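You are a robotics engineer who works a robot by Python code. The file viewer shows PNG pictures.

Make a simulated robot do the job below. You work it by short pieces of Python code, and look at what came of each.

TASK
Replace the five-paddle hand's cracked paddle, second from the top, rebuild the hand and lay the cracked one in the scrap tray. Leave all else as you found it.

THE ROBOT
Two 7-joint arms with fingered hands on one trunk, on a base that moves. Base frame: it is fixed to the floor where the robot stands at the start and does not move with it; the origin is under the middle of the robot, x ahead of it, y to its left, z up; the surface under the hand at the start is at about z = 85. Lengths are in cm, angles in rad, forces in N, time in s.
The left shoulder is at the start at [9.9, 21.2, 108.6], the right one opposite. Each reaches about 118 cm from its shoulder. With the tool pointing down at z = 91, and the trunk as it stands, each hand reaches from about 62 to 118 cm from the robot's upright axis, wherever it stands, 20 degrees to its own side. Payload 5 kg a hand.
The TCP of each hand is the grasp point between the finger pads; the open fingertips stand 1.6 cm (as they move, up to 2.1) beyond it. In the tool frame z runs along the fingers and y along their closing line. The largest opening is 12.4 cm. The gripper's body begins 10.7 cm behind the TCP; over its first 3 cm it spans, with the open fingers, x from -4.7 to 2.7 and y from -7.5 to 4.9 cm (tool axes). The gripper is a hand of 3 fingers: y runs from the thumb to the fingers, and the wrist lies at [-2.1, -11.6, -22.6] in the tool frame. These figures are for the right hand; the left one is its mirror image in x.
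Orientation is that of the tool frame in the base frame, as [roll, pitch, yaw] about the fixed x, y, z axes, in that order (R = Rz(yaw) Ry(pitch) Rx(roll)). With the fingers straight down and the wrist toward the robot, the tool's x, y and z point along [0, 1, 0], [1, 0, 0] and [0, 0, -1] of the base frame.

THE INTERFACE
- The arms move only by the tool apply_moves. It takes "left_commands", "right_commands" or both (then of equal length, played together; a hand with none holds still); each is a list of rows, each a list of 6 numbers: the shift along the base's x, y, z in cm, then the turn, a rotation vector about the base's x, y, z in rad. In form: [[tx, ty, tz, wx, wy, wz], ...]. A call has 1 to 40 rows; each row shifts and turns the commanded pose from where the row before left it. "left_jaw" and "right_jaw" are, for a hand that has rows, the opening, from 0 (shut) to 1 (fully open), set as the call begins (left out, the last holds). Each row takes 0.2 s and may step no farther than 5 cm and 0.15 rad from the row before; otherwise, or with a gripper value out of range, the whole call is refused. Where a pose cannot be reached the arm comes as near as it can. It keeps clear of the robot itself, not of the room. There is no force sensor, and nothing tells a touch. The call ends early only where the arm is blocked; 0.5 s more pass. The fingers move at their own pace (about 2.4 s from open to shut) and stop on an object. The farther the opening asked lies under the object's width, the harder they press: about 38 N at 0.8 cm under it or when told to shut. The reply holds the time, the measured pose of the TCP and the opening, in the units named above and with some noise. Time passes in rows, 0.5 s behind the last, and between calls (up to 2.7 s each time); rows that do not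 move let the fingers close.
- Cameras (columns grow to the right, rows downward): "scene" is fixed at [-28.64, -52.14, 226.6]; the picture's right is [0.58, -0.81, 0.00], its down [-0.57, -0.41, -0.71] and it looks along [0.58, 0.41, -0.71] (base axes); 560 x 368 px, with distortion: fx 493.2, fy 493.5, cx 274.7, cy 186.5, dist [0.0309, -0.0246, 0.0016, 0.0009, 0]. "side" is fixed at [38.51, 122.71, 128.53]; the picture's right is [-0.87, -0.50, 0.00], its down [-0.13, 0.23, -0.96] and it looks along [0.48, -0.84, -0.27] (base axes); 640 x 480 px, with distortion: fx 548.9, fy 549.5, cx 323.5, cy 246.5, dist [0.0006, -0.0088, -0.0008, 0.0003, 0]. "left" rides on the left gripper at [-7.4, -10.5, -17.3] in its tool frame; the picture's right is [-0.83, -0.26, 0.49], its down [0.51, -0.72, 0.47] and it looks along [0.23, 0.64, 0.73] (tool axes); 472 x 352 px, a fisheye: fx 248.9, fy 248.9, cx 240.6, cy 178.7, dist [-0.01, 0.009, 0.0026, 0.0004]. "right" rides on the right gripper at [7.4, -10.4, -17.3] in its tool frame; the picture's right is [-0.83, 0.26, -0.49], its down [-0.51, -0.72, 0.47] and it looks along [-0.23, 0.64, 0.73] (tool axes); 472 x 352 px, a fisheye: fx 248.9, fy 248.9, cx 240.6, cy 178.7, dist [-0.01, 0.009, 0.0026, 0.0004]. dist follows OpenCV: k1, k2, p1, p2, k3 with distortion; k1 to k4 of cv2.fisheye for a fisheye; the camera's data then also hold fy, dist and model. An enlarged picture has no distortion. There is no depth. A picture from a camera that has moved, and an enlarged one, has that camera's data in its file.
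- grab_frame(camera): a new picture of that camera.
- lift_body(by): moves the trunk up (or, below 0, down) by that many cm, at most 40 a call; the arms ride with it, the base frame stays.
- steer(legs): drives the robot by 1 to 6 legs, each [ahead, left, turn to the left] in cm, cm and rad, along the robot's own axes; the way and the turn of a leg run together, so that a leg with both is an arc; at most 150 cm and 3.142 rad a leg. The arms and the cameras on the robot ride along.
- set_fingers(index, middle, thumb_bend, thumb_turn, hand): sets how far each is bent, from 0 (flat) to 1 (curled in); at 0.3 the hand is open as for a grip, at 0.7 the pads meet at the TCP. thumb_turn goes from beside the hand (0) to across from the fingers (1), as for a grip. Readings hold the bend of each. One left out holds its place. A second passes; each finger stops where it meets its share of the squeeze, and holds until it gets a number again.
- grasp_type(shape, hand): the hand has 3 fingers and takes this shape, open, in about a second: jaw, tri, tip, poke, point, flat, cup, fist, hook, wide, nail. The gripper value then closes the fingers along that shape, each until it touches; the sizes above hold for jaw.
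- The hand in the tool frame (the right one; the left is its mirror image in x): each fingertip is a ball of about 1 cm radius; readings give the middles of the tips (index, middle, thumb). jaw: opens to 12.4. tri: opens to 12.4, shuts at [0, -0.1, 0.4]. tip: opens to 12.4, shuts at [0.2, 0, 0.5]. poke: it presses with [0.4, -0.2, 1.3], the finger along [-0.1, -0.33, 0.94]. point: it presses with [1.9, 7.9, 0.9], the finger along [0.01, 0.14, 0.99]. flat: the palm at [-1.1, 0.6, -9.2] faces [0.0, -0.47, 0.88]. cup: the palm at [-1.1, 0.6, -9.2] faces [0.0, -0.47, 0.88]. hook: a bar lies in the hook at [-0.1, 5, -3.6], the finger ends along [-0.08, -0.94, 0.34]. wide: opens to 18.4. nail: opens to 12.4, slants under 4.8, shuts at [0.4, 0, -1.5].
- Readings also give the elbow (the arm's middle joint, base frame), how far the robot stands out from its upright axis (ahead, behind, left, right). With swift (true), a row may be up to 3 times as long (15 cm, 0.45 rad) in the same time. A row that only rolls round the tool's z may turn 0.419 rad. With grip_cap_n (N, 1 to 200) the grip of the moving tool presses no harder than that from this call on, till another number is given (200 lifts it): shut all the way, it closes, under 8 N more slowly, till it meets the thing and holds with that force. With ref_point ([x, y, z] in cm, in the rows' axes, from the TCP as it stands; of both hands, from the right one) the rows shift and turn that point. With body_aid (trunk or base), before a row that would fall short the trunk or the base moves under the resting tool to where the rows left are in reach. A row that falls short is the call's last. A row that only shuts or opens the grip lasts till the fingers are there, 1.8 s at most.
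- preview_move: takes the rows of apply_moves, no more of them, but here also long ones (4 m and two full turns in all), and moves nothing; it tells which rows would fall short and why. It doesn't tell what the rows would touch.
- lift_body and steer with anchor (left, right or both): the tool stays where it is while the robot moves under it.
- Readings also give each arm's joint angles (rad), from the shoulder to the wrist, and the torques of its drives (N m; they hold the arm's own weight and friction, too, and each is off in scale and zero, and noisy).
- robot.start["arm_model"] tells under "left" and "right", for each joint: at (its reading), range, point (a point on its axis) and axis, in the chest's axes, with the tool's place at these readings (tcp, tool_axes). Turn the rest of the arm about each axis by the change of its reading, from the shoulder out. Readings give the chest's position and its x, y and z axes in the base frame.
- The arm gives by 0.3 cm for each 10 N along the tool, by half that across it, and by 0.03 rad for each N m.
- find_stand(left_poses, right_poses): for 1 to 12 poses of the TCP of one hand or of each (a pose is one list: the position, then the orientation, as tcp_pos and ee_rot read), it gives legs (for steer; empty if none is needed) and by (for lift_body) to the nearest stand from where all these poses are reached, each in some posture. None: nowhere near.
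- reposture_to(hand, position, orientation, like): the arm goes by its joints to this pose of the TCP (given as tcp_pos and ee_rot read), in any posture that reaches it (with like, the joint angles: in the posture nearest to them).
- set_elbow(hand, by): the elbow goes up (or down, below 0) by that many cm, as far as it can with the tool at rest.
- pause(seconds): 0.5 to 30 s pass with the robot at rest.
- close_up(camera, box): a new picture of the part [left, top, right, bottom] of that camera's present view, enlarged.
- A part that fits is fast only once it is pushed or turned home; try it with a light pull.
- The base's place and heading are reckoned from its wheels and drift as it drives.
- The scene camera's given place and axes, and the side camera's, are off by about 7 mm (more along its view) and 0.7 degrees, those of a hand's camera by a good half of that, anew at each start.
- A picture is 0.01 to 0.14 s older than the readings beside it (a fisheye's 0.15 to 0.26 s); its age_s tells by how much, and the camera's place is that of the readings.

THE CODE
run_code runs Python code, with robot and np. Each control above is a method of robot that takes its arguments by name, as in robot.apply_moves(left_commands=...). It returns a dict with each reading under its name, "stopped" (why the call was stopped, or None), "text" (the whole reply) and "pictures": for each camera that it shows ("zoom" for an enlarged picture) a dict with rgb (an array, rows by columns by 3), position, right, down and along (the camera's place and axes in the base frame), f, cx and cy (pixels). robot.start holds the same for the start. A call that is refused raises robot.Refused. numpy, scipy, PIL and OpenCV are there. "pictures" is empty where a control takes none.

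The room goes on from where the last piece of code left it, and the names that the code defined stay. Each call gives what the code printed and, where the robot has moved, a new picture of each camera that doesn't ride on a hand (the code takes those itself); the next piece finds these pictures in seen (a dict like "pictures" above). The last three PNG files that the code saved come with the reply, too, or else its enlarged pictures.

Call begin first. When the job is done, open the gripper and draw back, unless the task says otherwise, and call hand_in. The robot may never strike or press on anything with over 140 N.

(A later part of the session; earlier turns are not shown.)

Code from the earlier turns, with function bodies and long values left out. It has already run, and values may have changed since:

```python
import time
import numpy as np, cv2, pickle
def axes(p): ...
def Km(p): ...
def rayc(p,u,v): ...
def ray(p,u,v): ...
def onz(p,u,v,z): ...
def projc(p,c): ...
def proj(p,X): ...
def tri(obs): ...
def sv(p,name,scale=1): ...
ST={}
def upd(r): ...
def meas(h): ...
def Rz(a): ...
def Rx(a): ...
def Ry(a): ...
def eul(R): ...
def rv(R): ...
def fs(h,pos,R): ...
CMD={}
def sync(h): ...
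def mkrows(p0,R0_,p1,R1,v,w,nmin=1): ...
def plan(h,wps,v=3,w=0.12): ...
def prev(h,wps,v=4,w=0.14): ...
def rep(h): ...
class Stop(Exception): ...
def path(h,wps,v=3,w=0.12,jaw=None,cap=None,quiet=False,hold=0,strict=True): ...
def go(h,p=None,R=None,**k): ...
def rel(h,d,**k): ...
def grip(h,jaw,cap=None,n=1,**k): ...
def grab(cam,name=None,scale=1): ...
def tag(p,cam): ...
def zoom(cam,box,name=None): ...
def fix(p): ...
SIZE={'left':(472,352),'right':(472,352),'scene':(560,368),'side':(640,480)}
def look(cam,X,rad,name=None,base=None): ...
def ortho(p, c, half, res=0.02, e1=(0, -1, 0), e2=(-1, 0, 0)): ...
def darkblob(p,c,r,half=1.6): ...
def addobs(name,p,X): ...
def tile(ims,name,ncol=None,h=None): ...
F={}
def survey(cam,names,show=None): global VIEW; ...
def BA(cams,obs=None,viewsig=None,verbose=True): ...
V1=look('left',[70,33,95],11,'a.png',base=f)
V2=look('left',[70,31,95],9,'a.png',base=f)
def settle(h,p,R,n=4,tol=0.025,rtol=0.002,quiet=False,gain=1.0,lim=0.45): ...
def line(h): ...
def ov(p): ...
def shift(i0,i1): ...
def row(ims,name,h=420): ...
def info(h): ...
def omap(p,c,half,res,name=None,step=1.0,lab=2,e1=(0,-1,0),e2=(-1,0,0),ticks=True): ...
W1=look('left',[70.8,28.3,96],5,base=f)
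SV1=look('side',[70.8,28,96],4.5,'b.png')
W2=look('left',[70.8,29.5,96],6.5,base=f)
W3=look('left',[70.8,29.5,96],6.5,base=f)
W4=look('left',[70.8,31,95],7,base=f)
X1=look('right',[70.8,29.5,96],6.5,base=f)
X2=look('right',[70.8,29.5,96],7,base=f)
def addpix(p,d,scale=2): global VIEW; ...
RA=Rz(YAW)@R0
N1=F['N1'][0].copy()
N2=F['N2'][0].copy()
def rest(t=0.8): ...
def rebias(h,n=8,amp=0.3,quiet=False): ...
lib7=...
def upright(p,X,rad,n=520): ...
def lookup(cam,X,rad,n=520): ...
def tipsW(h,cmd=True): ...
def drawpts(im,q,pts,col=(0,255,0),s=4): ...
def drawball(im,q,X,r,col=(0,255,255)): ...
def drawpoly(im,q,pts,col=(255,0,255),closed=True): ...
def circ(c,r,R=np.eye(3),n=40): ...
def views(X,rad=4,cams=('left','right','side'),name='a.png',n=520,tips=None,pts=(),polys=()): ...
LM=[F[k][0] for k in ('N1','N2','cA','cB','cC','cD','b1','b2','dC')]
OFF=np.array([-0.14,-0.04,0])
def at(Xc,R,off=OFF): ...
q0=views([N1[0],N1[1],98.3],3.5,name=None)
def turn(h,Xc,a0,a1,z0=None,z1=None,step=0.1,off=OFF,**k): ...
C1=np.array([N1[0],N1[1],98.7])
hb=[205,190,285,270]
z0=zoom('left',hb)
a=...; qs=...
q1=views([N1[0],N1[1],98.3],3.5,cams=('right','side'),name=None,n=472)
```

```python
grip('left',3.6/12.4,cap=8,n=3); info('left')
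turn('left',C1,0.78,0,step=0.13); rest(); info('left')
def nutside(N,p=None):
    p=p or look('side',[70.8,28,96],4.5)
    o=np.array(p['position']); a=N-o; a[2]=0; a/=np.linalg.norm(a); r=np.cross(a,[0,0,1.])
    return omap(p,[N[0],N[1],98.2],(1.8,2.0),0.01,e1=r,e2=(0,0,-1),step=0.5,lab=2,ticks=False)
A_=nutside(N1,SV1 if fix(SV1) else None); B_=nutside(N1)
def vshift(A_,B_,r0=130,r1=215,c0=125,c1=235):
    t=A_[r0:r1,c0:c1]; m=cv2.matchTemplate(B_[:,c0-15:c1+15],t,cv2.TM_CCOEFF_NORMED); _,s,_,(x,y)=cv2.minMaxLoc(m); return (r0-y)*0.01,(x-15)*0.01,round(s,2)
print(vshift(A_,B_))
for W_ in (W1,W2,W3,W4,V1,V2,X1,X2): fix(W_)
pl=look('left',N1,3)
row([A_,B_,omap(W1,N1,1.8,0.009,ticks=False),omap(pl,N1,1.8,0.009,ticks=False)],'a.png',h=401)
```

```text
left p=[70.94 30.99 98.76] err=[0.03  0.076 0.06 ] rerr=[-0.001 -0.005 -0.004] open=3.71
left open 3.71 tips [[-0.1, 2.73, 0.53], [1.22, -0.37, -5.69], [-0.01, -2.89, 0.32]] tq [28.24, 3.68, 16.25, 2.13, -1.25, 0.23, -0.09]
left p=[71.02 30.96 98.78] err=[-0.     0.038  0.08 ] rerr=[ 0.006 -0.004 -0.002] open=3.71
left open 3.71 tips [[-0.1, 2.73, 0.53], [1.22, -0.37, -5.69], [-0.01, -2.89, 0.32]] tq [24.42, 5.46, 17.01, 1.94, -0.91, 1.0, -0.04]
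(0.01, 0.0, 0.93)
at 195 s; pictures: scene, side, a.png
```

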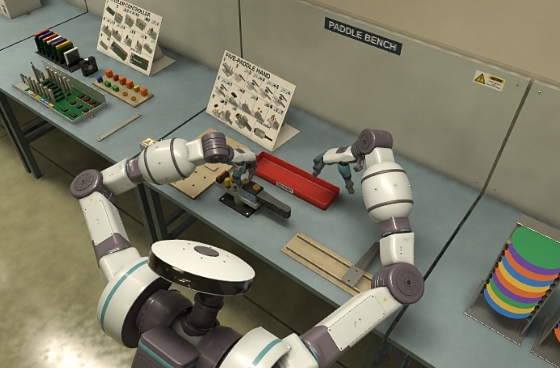

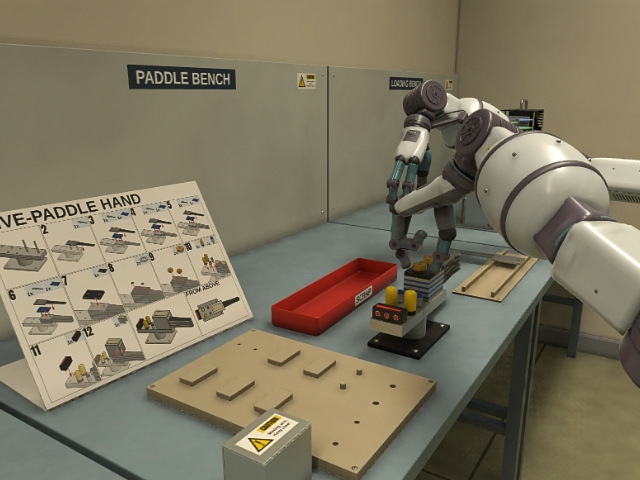

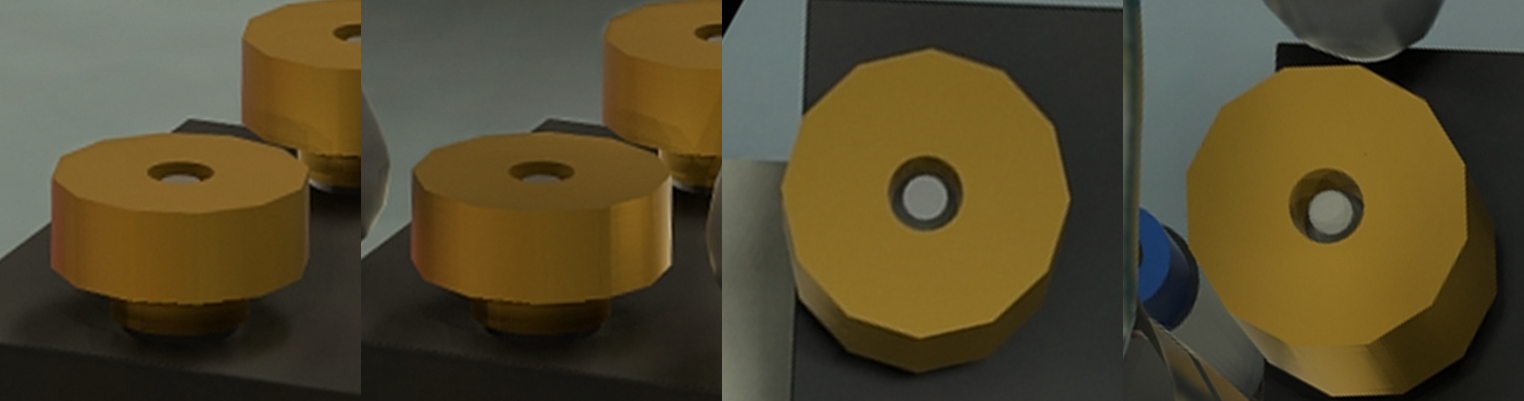

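```python
def nutz(N,ref):
    B_=nutside(N); 
    t=ref[135:215,125:235]; m=cv2.matchTemplate(B_[:,115:245],t,cv2.TM_CCOEFF_NORMED); _,s,_,(x,y)=cv2.minMaxLoc(m)
    dy=0
    if 0<y<m.shape[0]-1: a,b,c=m[y-1,x],m[y,x],m[y+1,x]; dy=0.5*(a-c)/(a-2*b+c)
    return round((135-y-dy)*0.01,3),round(s,2),B_
REF1=A_; REF2=nutside(N2,SV1)
def stroke(N,z,a0,a1,dz=0.0,cap=8,acur=0.3,aend=0.3,op=3.6,verbose=True):
    C=np.array([N[0],N[1],z])
    turn('left',C,acur,a0,step=0.14,quiet=True,jaw=op/12.4)
    grip('left',0,cap=cap,n=5,quiet=True); o1=ST['left_opening']
    turn('left',C,a0,a1,z,z+dz,step=0.14,quiet=True); o2=ST['left_opening']; tq=ST['left_joint torques']
    grip('left',op/12.4,n=3,quiet=True)
    C[2]+=dz; turn('left',C,a1,aend,step=0.14,quiet=True); rest(0.5)
    if verbose: print('open',o1,o2,'tq',tq,'elbow',ST['left_elbow'],'t',ST['time'])
ims=[]; ac=0
for i in range(3):
    stroke(N1,98.65,-1.05,1.05,0.03,acur=ac); ac=0.3
    z,s,im=nutz(N1,REF1); print(z,s); ims.append(im)
row(ims,'a.png',h=401)
```

```text
open 1.86 1.87 tq [28.7, 0.03, 17.44, -0.05, -1.96, -0.09, 0.07] elbow [31.66, 64.13, 112.81] t 207.3
0.025 0.82
open 1.38 1.32 tq [28.54, -3.9, 16.24, 0.92, -0.3, 0.22, -0.2] elbow [31.33, 64.01, 114.6] t 220.1
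0.051 0.77
open 1.18 1.0 tq [25.47, -3.16, 13.97, 1.43, -0.24, -0.35, -0.27] elbow [31.14, 63.84, 113.75] t 232.9
0.086 0.74
at 233 s; pictures: scene, side, a.png
```

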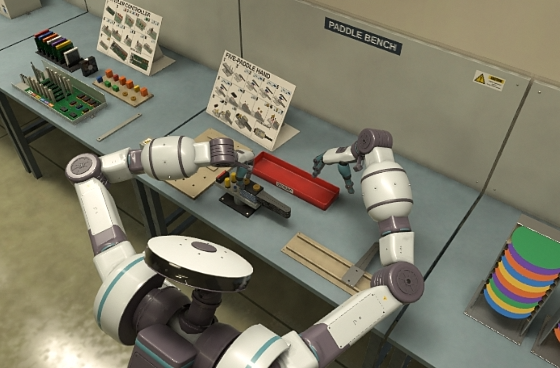

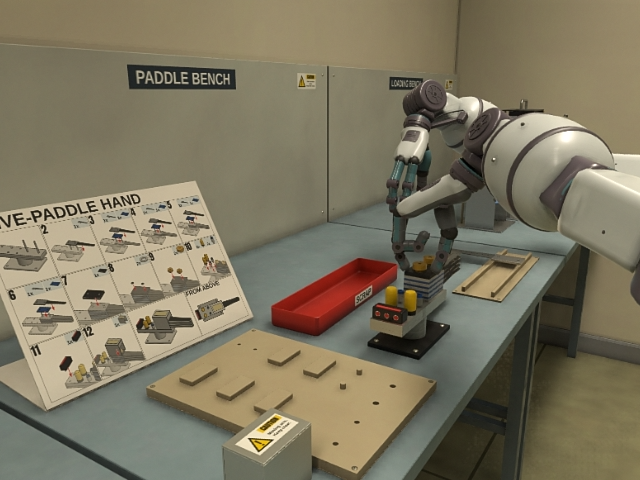

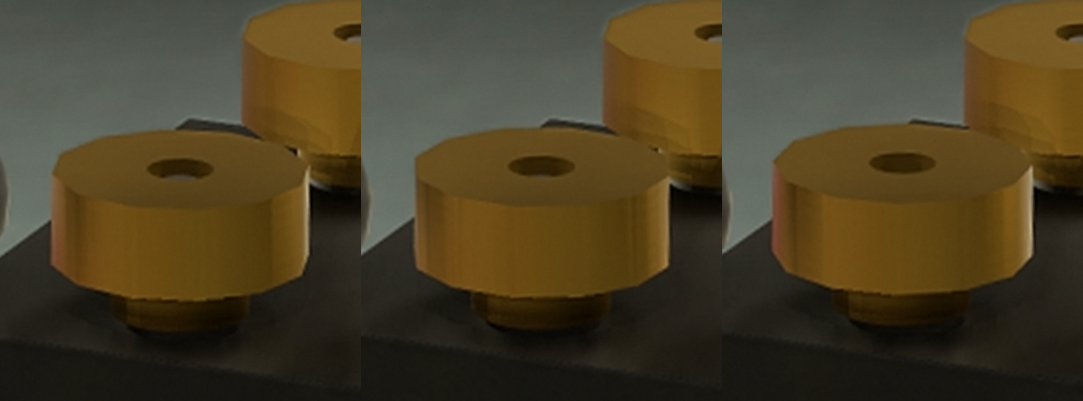

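```python
t0=time.time()
print(rep('left')); info('left')
grip('left',0,cap=8,n=5); rest(); info('left')
q0=views([N1[0],N1[1],98.3],3.5,tips='left')
grip('left',3.6/12.4,n=3); print(time.time()-t0)
```

```text
left p=[70.89 31.04 98.56] err=[-0.087  0.111 -0.12 ] rerr=[-0.001 -0.004  0.002] open=3.65
left open 3.65 tips [[-0.16, 2.79, 0.41], [1.29, -0.35, -5.68], [0.04, -2.93, 0.37]] tq [24.8, -2.21, 17.09, 0.12, -1.13, 0.61, -0.06]
left p=[70.9  30.99 98.72] err=[-0.077  0.061  0.04 ] rerr=[-0.001 -0.006  0.001] open=1.92
left open 1.77 tips [[-0.28, 1.78, 0.44], [1.19, -0.29, -7.14], [-0.04, -1.54, 0.31]] tq [21.3, -1.28, 13.55, -0.6, -0.77, 0.01, -0.2]
left p=[70.89 31.01 98.65] err=[-0.087  0.081 -0.03 ] rerr=[-0.001 -0.004  0.002] open=3.95
28.564355611801147
at 239 s; pictures: scene, side, a.png
```

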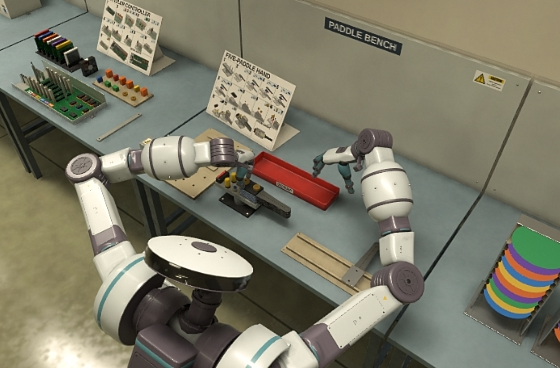

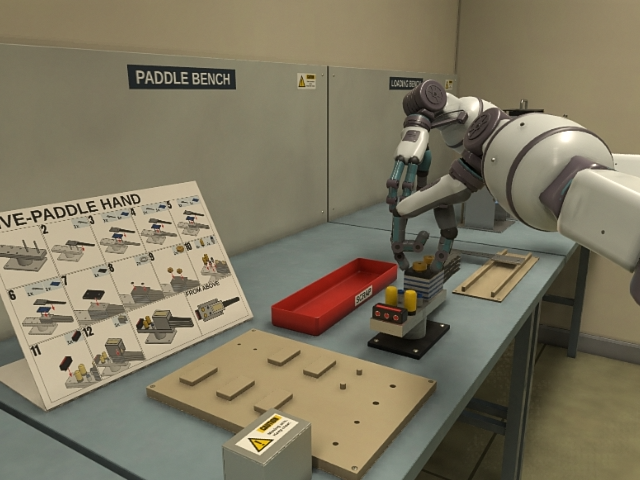

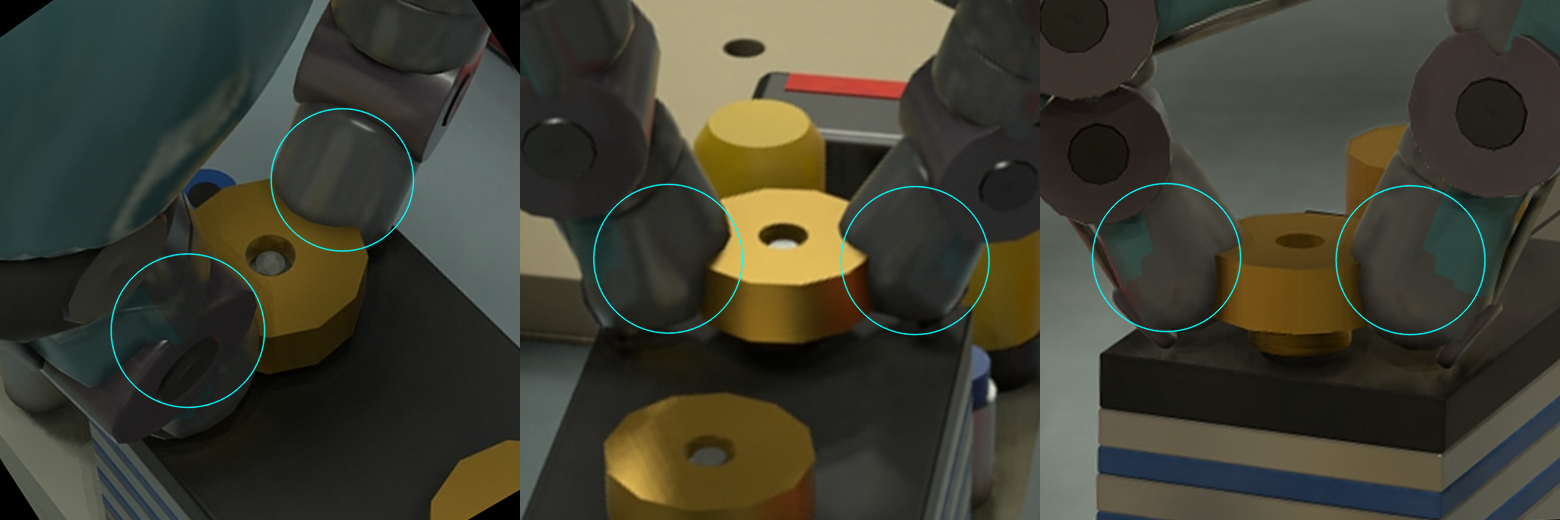

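```python
def turnwps(Xc,a0,a1,z0,z1,step=0.16,off=OFF):
    n=max(1,int(np.ceil(abs(a1-a0)/step))); wps=[]
    for i in range(1,n+1):
        a=a0+(a1-a0)*i/n; R=Rz(a)@RA; wps.append((at([Xc[0],Xc[1],z0+(z1-z0)*i/n],R,off),R))
    return wps
ANG={'a':0.3}
def swing(N,z,a1,op=3.7,wait=2):
    path('left',[(None,None)]*wait+turnwps(N,ANG['a'],a1,z,z,0.2),w=0.4,jaw=op/12.4,quiet=True); ANG['a']=a1
def drive(N,z,a1,dz,cap=5,op=2.0,wait=5,step=0.16):
    grip('left',op/12.4,cap=cap,n=wait,quiet=True); o1=ST['left_opening']
    path('left',turnwps(N,ANG['a'],a1,z,z+dz,step),w=0.4,quiet=True); ANG['a']=a1
    return o1,ST['left_opening']
SB=[400,245,453,285]
def nutside(N,p=None,zc=98.2):
    p=p or zoom('side',SB)
    o=np.array(p['position']); a=N-o; a[2]=0; a/=np.linalg.norm(a); r=np.cross(a,[0,0,1.])
    return omap(p,[N[0],N[1],zc],(1.8,2.0),0.01,e1=r,e2=(0,0,-1),ticks=False)
def nutz(N,ref,guess=0.0):
    B_=nutside(N,zc=98.2+guess)
    t=ref[150:195,135:225]; m=cv2.matchTemplate(B_[100:245,125:235],t,cv2.TM_CCOEFF_NORMED); _,s,_,(x,y)=cv2.minMaxLoc(m)
    dy=0
    if 0<y<m.shape[0]-1: a,b,c=m[y-1,x],m[y,x],m[y+1,x]; dy=0.5*(a-c)/(a-2*b+c)
    return round(guess+(50-y-dy)*0.01,3),round(s,2),B_
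rise,s,im=nutz(N1,REF1,0.08); print(rise,s); ims=[im]
t0=time.time()
for k in range(2):
    for i in range(3):
        z=98.72+rise
        swing(N1,z,-1.12); o=drive(N1,z,1.12,0.03); rise+=0.028; print(o,ST['left_joint torques'],ST['left_elbow'])
    swing(N1,98.72+rise,0.3); rest(0.5); rise,s,im=nutz(N1,REF1,rise); print('rise',rise,s,time.time()-t0); ims.append(im)
row(ims,'a.png',h=401)
```

```text
0.074 0.79
(2.43, 1.75) [28.46, -1.57, 15.44, 1.91, -0.75, -0.25, -0.12] [39.62, 58.36, 114.11]
(2.2, 1.78) [28.68, -1.16, 16.6, 0.86, -1.3, -0.19, -0.1] [39.48, 58.78, 114.64]
(2.36, 1.94) [28.59, -1.14, 16.44, 1.09, -1.2, -0.19, -0.14] [39.66, 58.38, 114.35]
rise 0.135 0.79 81.6481101512909
(2.19, 1.76) [28.76, -2.01, 16.34, 0.32, -1.21, 0.46, -0.01] [39.57, 58.44, 114.66]
(2.12, 1.75) [29.07, -1.44, 17.12, 0.91, -1.31, -0.45, -0.12] [39.59, 58.81, 114.15]
(2.26, 1.92) [28.54, -1.57, 16.31, 1.05, -1.06, -0.27, -0.08] [39.52, 58.37, 114.12]
rise 0.177 0.79 194.3478298187256
at 305 s; pictures: scene, side, a.png
```

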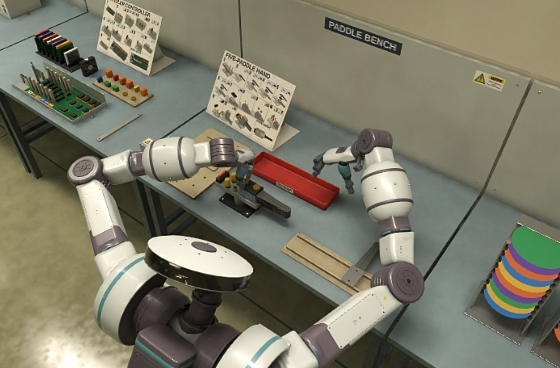

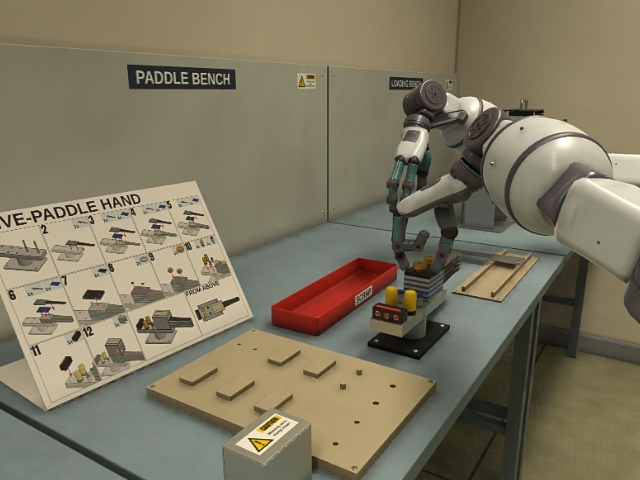

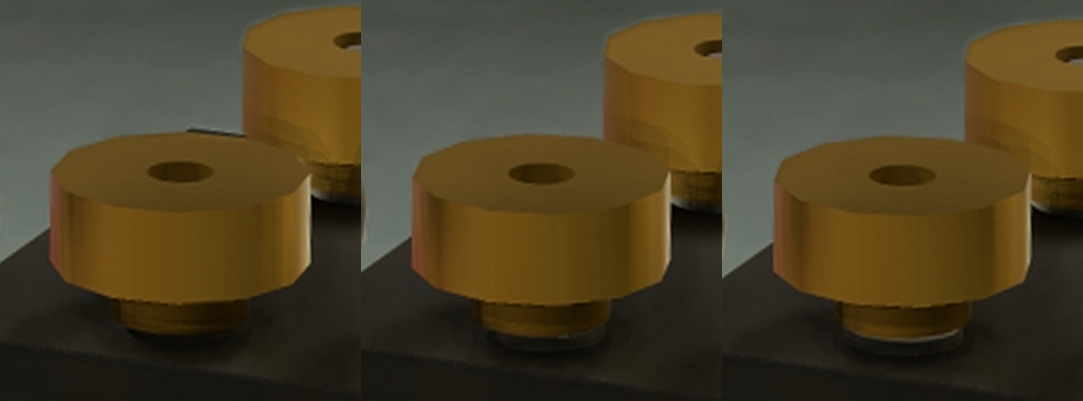

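```python
z=98.72+rise
swing(N1,z,-1.12); grip('left',2.0/12.4,cap=5,n=5,quiet=True); rest(0.5); ims=[zoom('left',hb)]; info('left')
for a1 in (-0.9,-0.4,0.3):
    path('left',turnwps(N1,ANG['a'],a1,z,z),w=0.4,quiet=True); ANG['a']=a1; rest(0.5); ims.append(zoom('left',hb)); info('left')
s0=nutside(N1,zc=98.4)
rel('left',[0,0,0.3],v=0.1); rest(0.5); info('left'); s1=nutside(N1,zc=98.4)
tile(ims+[s0,s1],'a.png',ncol=3)
```

```text
left open 1.65 tips [[-0.3, 1.78, 0.56], [1.2, -0.39, -5.98], [0.0, -1.81, 0.44]] tq [24.21, 2.42, 15.63, 2.92, 0.18, 0.45, -0.15]
left open 1.57 tips [[-0.22, 1.73, 0.55], [1.21, -0.44, -5.85], [-0.02, -1.9, 0.48]] tq [22.75, 2.75, 15.85, 2.3, 0.1, 0.5, -0.13]
left open 1.85 tips [[-0.23, 1.83, 0.49], [1.21, -0.41, -6.05], [0.06, -1.99, 0.3]] tq [20.68, 0.73, 14.33, 1.79, -0.33, 0.52, -0.24]
left open 1.45 tips [[-0.16, 1.83, 0.63], [1.28, -0.3, -5.77], [-0.03, -2.07, 0.35]] tq [21.56, 0.12, 13.35, 1.27, -0.31, 0.27, -0.19]
left p=[71.27 31.09 98.82] err=[ 0.293  0.161 -0.377] rerr=[-0.001 -0.003  0.002] open=1.35
left open 0.96 tips [[-0.34, 1.59, 0.63], [1.26, -0.35, -5.96], [-0.01, -1.88, 0.39]] tq [23.0, 0.74, 14.85, 0.66, -0.79, 0.35, -0.16]
at 319 s; pictures: scene, side, a.png
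```

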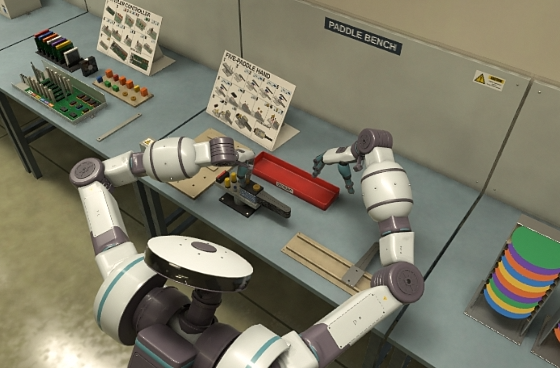

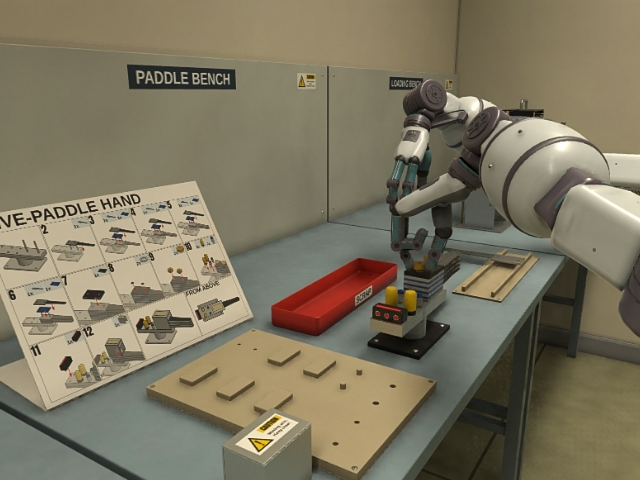

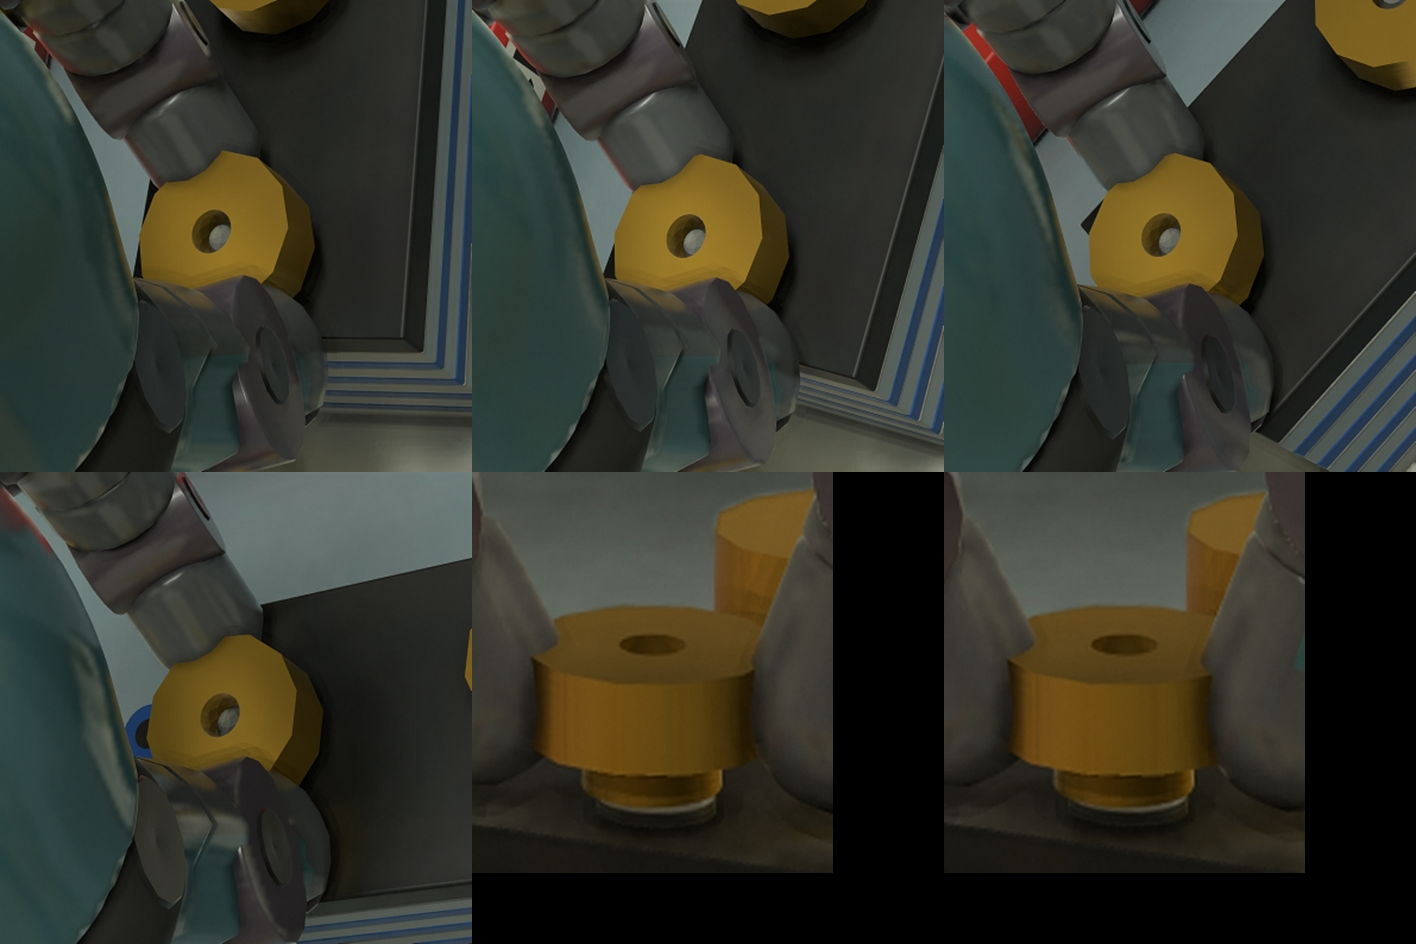

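```python
import re, ast
grip('left',3.7/12.4,n=3); rest(); info('left')
def pvtips(h,d=(0,0,0)):
    t=robot.preview_move(**{h+'_commands':[[float(x) for x in d]+[0,0,0]]})['text']
    return np.array(ast.literal_eval(re.search(r'base frame\): (\[\[.*\]\])',t).group(1)))
t0=time.time()
T=np.mean([pvtips('left',[k*0.02]*3)-k*0.02 for k in range(5)],0)
print(T-tipsW('left')); print(T-tipsW('left',False)); print(rep('left'),time.time()-t0)
```

```text
left p=[70.94 30.96 98.98] err=[-0.037  0.031 -0.217] rerr=[-0.001 -0.003  0.002] open=3.68
left open 3.68 tips [[-0.09, 2.82, 0.5], [1.31, -0.55, -5.71], [0.0, -2.88, 0.41]] tq [25.08, 0.74, 17.15, 1.11, -1.07, 0.7, -0.13]
[[ 0.053  0.078 -0.257]
 [ 0.009  0.064 -0.267]
 [-0.053  0.046 -0.247]]
[[ 0.082  0.048 -0.024]
 [ 0.045  0.06  -0.032]
 [-0.028  0.033 -0.005]]
left p=[70.95 30.95 98.96] err=[-0.027  0.021 -0.237] rerr=[ 0.002 -0.001  0.003] open=3.68 0.42685937881469727
at 322 s; pictures: scene, side
```

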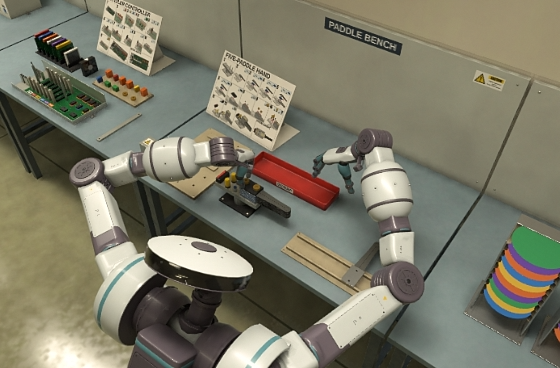

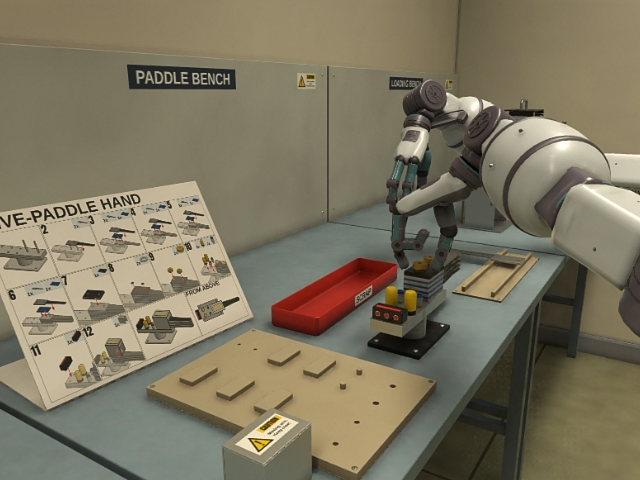

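```python
def pvoff(h,n=10):
    T=np.mean([pvtips(h,[k*0.1/n]*3)-k*0.1/n for k in range(n)],0)
    return (T-tipsW(h))
for d in ([0,0,0.3],[0,0,0.3],[0.1,0,0],[0,0.1,0],[-.1,-.1,-0.3],[0,0,-0.3]):
    rel('left',d,quiet=True); rest(0.5); o=pvoff('left'); print(o.mean(0),'meas',meas('left')[0]-CMD['left'][0], o.ravel())
```

```text
[ 0.005  0.064 -0.252] meas [-0.037  0.031 -0.357] [ 0.048  0.073 -0.252  0.014  0.069 -0.262 -0.048  0.051 -0.242]
[ 0.005  0.064 -0.252] meas [ 0.033  0.111 -0.257] [ 0.048  0.073 -0.252  0.014  0.069 -0.262 -0.048  0.051 -0.242]
[ 0.005  0.064 -0.252] meas [-0.067  0.081 -0.447] [ 0.048  0.073 -0.252  0.014  0.069 -0.262 -0.048  0.051 -0.242]
[ 0.005  0.064 -0.252] meas [ 0.023  0.011 -0.367] [ 0.048  0.073 -0.252  0.014  0.069 -0.262 -0.048  0.051 -0.242]
[ 0.005  0.064 -0.252] meas [ 0.023 -0.099 -0.227] [ 0.048  0.073 -0.252  0.014  0.069 -0.262 -0.048  0.051 -0.242]
[ 0.005  0.064 -0.252] meas [ 0.073  0.071 -0.347] [ 0.048  0.073 -0.252  0.014  0.069 -0.262 -0.048  0.051 -0.242]
at 328 s; pictures: scene, side
```

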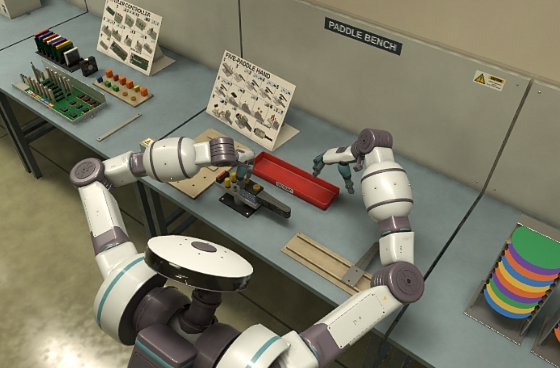

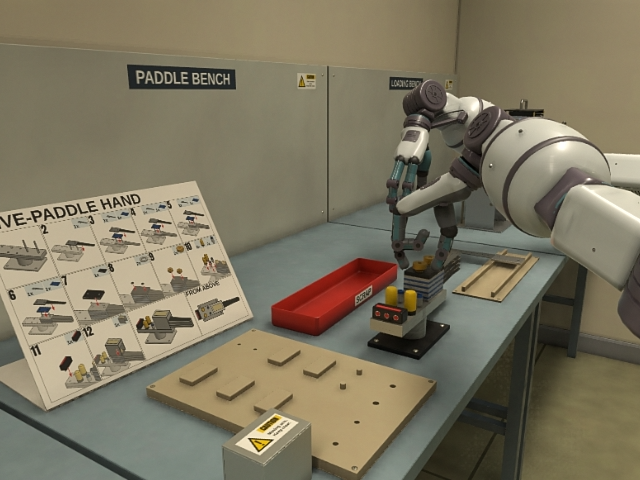

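```python
def resync(h,n=5,show=False):
    o=pvoff(h,n).mean(0); p,R=CMD[h]; CMD[h]=(p+o,R)
    if show: print('resync',h,o)
    return o
resync('left',10,True)
def unscrew(N,ref,nset,per=3,amp=1.12,sgn=1,zb=98.72,cap=5,op=2.1,dz=0.028):
    global rise
    ims=[]; t0=time.time()
    for k in range(nset):
        for i in range(per):
            z=zb+rise
            swing(N,z,-amp*sgn); d1=resync('left'); 
            if np.abs(d1).max()>0.06: swing(N,z,-amp*sgn,wait=0)
            o=drive(N,z,amp*sgn,dz*sgn,cap=cap,op=op,wait=4,step=0.2); d2=resync('left'); rise+=dz*sgn; print(o,d1,d2,ST['left_joint torques'])
        swing(N,zb+rise,0.3); rest(0.5); r0=rise; rise,s,im=nutz(N,ref,rise); print('rise',rise,s,'short by',round(r0-rise,3),round(time.time()-t0)); ims.append(im)
        if s<0.6: print('poor match'); rise=r0; break
        if sgn*(r0-rise)>0.6*dz*per: print('no more travel'); break
    row(ims,'a.png',h=401)
rise=0.2
unscrew(N1,REF1,2)
```

```text
resync left [ 0.005  0.064 -0.252]
(2.3, 2.35) [-0.031 -0.051  0.   ] [ 0.004  0.048 -0.018] [29.55, -1.41, 16.35, 1.44, -0.57, -0.67, -0.21]
(2.3, 2.22) [-0.013 -0.017 -0.011] [ 0.04   0.035 -0.039] [29.11, -1.03, 15.89, 1.44, -0.54, -0.86, -0.28]
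(2.46, 2.4) [-0.058  0.005  0.007] [-0.01  -0.08  -0.037] [29.29, -1.89, 16.56, 1.27, -0.88, -0.45, -0.09]
rise 0.297 0.79 short by -0.013 36
(2.39, 2.25) [ 0.032 -0.005  0.033] [-0.055  0.043 -0.015] [28.18, -1.09, 16.02, 1.35, -0.99, -0.1, -0.07]
(1.8, 2.16) [ 0.023  0.012 -0.018] [ 0.061 -0.049 -0.026] [30.02, -1.71, 16.66, 1.08, -0.74, -0.38, -0.13]
(2.27, 1.91) [-0.015 -0.03   0.   ] [ 0.022  0.06  -0.081] [28.67, -1.38, 16.01, 1.34, -1.07, -0.38, -0.13]
rise 0.379 0.8 short by 0.002 69
at 386 s; pictures: scene, side, a.png
```

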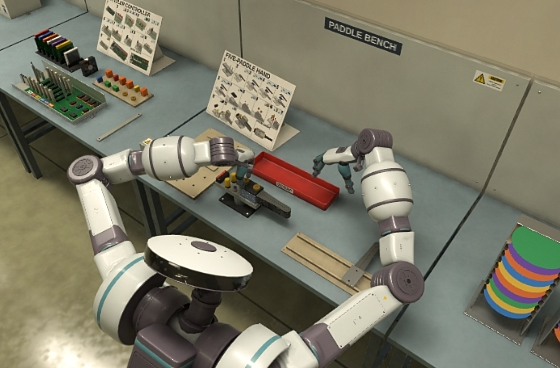

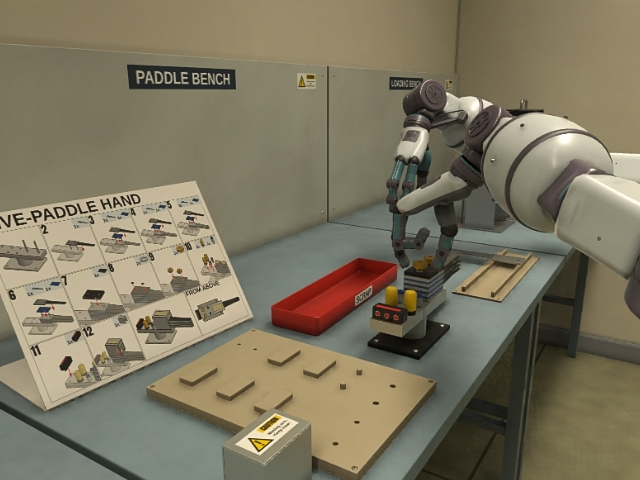

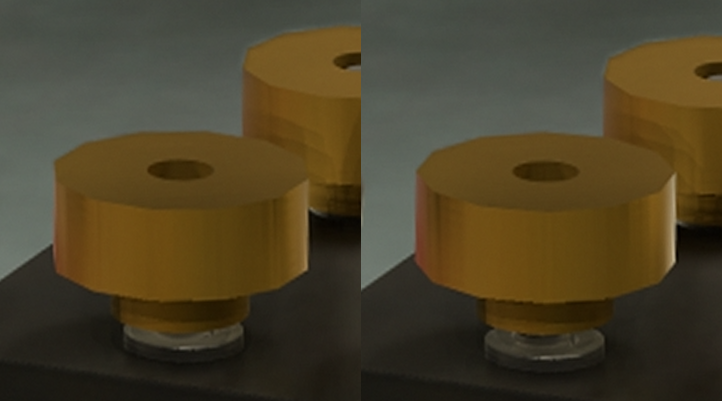

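```python
_p=print
import io, contextlib
def quietly(fn,*a,keep=('rise','poor','no more','STOP'),**k):
    buf=io.StringIO()
    try:
        with contextlib.redirect_stdout(buf): r=fn(*a,**k)
    finally:
        for l in buf.getvalue().splitlines():
            if l.startswith(keep): _p(l)
    return r
quietly(unscrew,N1,REF1,5); info('left')
```

```text
rise 0.379 0.8 short by 0.084 28
no more travel
left open 3.8 tips [[-0.19, 2.75, 0.49], [1.32, -0.48, -5.69], [0.16, -2.79, 0.38]] tq [24.94, -1.28, 17.68, 0.72, -1.17, 0.7, -0.07]
at 415 s; pictures: scene, side, a.png
```

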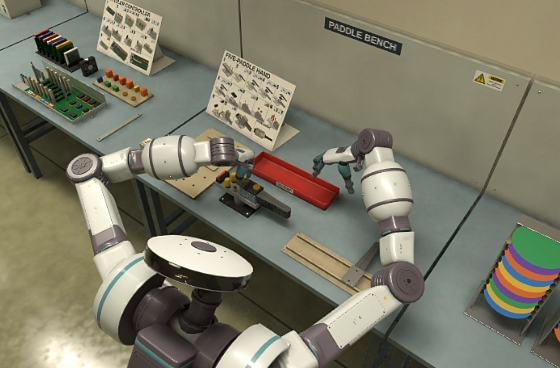

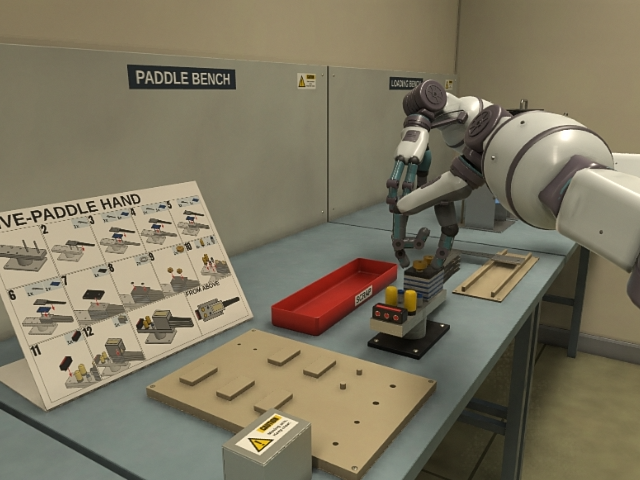

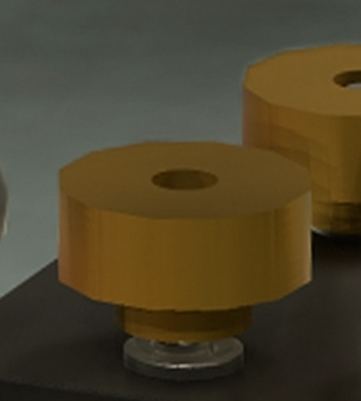

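```python
resync('left',10,True)
swing(N1,98.88,0.0,wait=0); resync('left',10,True); go('left',at([N1[0],N1[1],98.88],RA),RA)
grip('left',2.0/12.4,cap=5,n=6); rest(); info('left')
g0=zoom('left',hb)
rel('left',[0,0,0.6],v=0.1); rest(0.5); info('left'); s1=nutside(N1,zc=98.8); g1=zoom('left',hb)
row([g0,g1,s1],'a.png',h=472)
```

```text
resync left [-0.035 -0.032 -0.021]
resync left [-0.     0.006  0.002]
left p=[71.03 30.91 98.69] err=[ 0.01  -0.012 -0.19 ] rerr=[-0.004  0.001  0.001] open=3.80
left p=[71.05 30.9  98.69] err=[ 0.03  -0.022 -0.19 ] rerr=[-0.004  0.001  0.001] open=2.31
left open 2.31 tips [[-0.26, 1.85, 0.45], [1.3, -0.39, -6.82], [0.0, -2.01, 0.3]] tq [24.41, -0.78, 17.66, 1.07, -0.76, 0.84, -0.09]
left p=[71.15 30.81 99.33] err=[ 0.13  -0.112 -0.15 ] rerr=[-0.004  0.001  0.001] open=2.31
left open 2.31 tips [[-0.26, 1.85, 0.45], [1.3, -0.39, -6.82], [0.0, -2.01, 0.3]] tq [24.06, -1.35, 18.02, 0.72, -0.9, 1.03, -0.06]
at 421 s; pictures: scene, side, a.png
```

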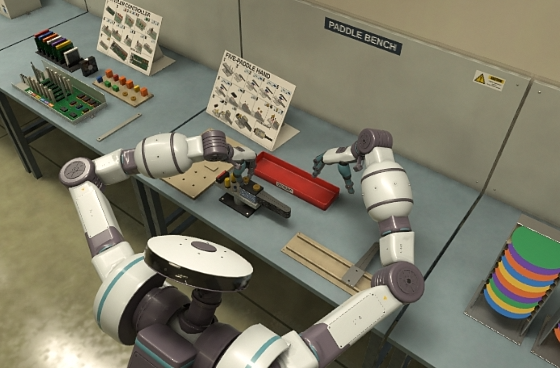

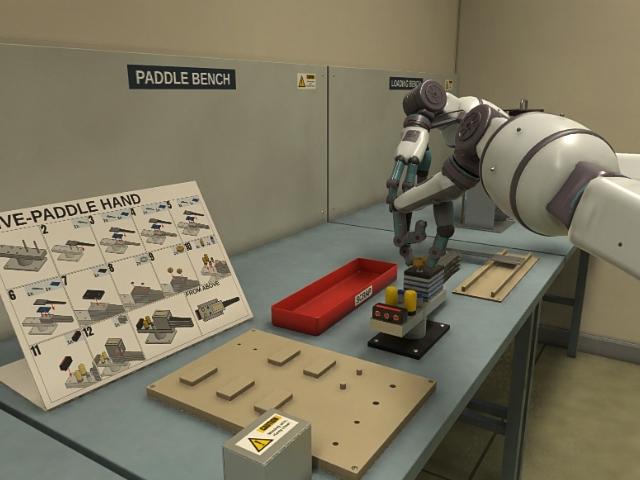

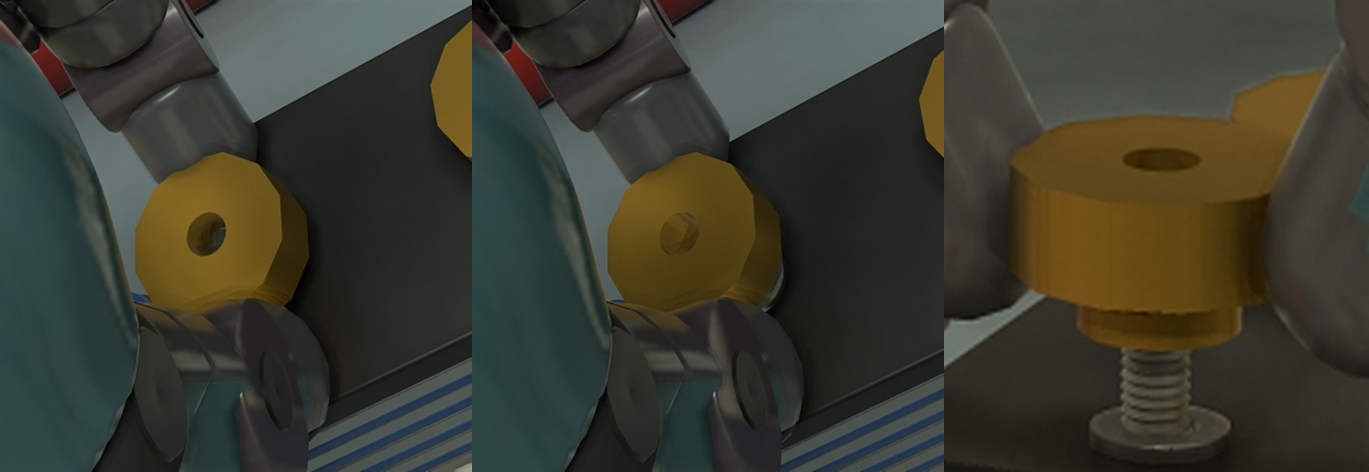

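```python
rel('left',[0,0,1.2],v=0.2); rest(0.5); PS=zoom('side',SB); sv(PS,'b.png')
rel('left',[0,0,5],v=1.5)
go('left',[72,70,101],RA,v=3); rest()
f=grab('left'); B1=look('left',[79,58,87],14,base=f)
go('left',[84,76,99],RA,v=3); rest()
f=grab('left'); B2=look('left',[82,61,87],14,base=f); info('left')
a=omap(B1,[80,60,87.4],(11,11),0.03); b=omap(B2,[80,60,87.4],(11,11),0.03); row([a,b],'a.png',h=a.shape[0])
```

```text
left p=[ 71.01  30.86 100.61] err=[-0.01  -0.062 -0.07 ] rerr=[-0.004  0.001  0.001] open=2.37
left p=[ 71.11  30.9  105.69] err=[ 0.09  -0.022  0.01 ] rerr=[-0.004  0.001  0.001] open=2.37
left p=[ 72.1   70.05 101.14] err=[0.1  0.05 0.14] rerr=[ 0.001 -0.     0.001] open=2.32
left p=[84.22 76.02 98.8 ] err=[ 0.22  0.02 -0.2 ] rerr=[-0.002 -0.001  0.006] open=2.38
left open 2.38 tips [[-0.26, 1.85, 0.45], [1.39, -0.34, -6.96], [-0.04, -2.08, 0.33]] tq [29.55, 2.66, 14.1, 7.4, 0.42, 1.23, -0.07]
at 431 s; pictures: scene, side, b.png, a.png
```

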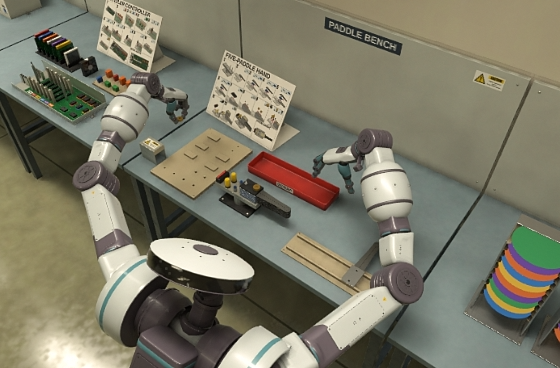

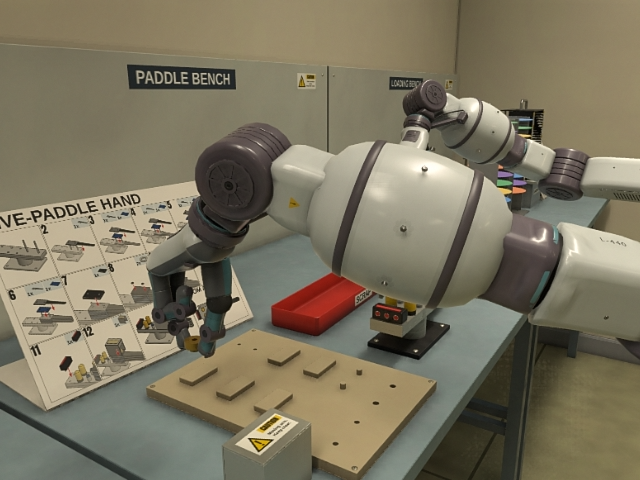

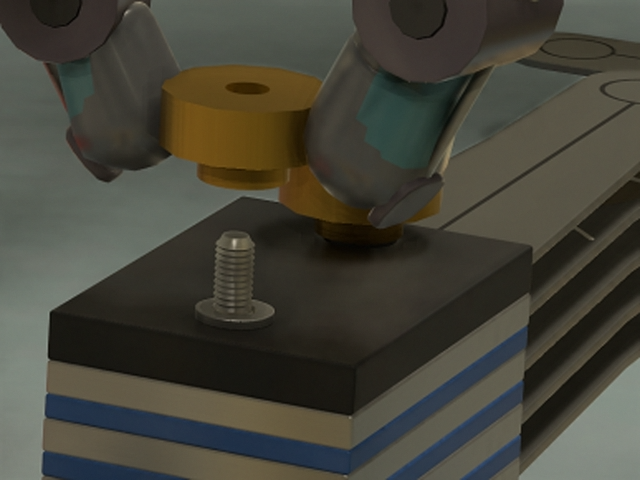

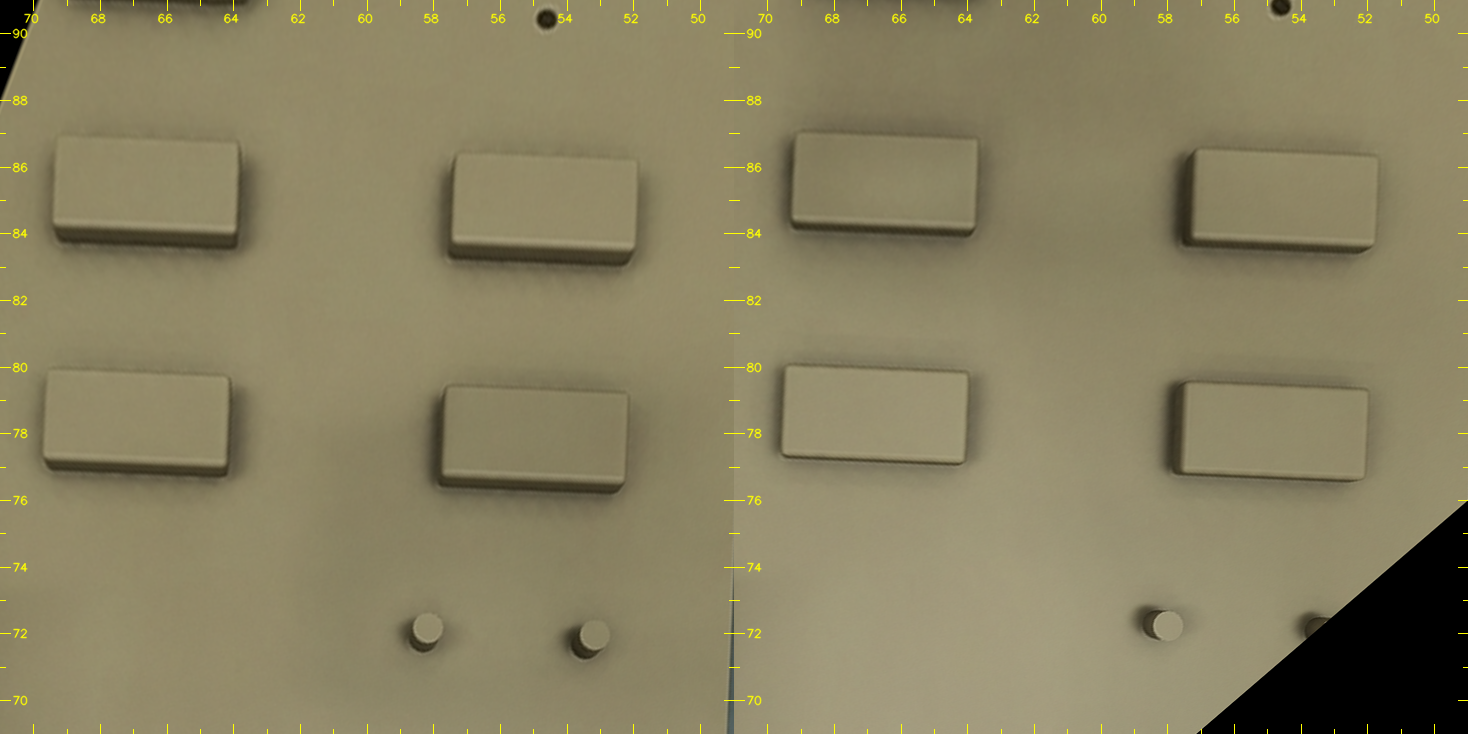

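```python
resync('left',10,True)
PN1=np.array([78.62,68.4,88.8])
go('left',at(PN1+[0,0,8],RA),RA,v=2.5); go('left',at(PN1+[0,0,0.6],RA),RA,v=1.2); rest(); info('left')
for dz in (0.3,0.1,-0.05):
    go('left',at(PN1+[0,0,dz],RA),RA,v=0.15); rest(0.5); print(ST['left_joint torques'])
views(PN1-[0,0,0.6],3.5,cams=('left','side'));
```

```text
resync left [ 0.053 -0.026  0.008]
left p=[78.85 68.64 96.77] err=[ 0.184  0.102 -0.03 ] rerr=[-0.002 -0.001  0.006] open=2.38
left p=[78.75 68.57 89.42] err=[0.084 0.032 0.02 ] rerr=[-0.002 -0.001  0.006] open=2.38
left open 2.38 tips [[-0.26, 1.85, 0.45], [1.39, -0.34, -6.96], [-0.04, -2.08, 0.33]] tq [23.78, 9.08, 18.67, 4.54, 0.08, 1.34, -0.06]
left p=[78.54 68.52 89.17] err=[-0.126 -0.018  0.07 ] rerr=[-0.002 -0.001  0.006] open=2.38
[23.52, 9.45, 18.61, 4.01, 0.11, 1.35, -0.09]
left p=[78.57 68.55 89.05] err=[-0.096  0.012  0.15 ] rerr=[-0.002 -0.001  0.006] open=2.38
[23.28, 9.82, 18.7, 4.09, 0.14, 1.32, -0.09]
left p=[78.57 68.56 89.05] err=[-0.096  0.022  0.3  ] rerr=[-0.002 -0.001  0.006] open=2.38
[23.33, 10.26, 18.74, 4.04, 0.08, 1.33, -0.05]
at 439 s; pictures: scene, side, a.png
```

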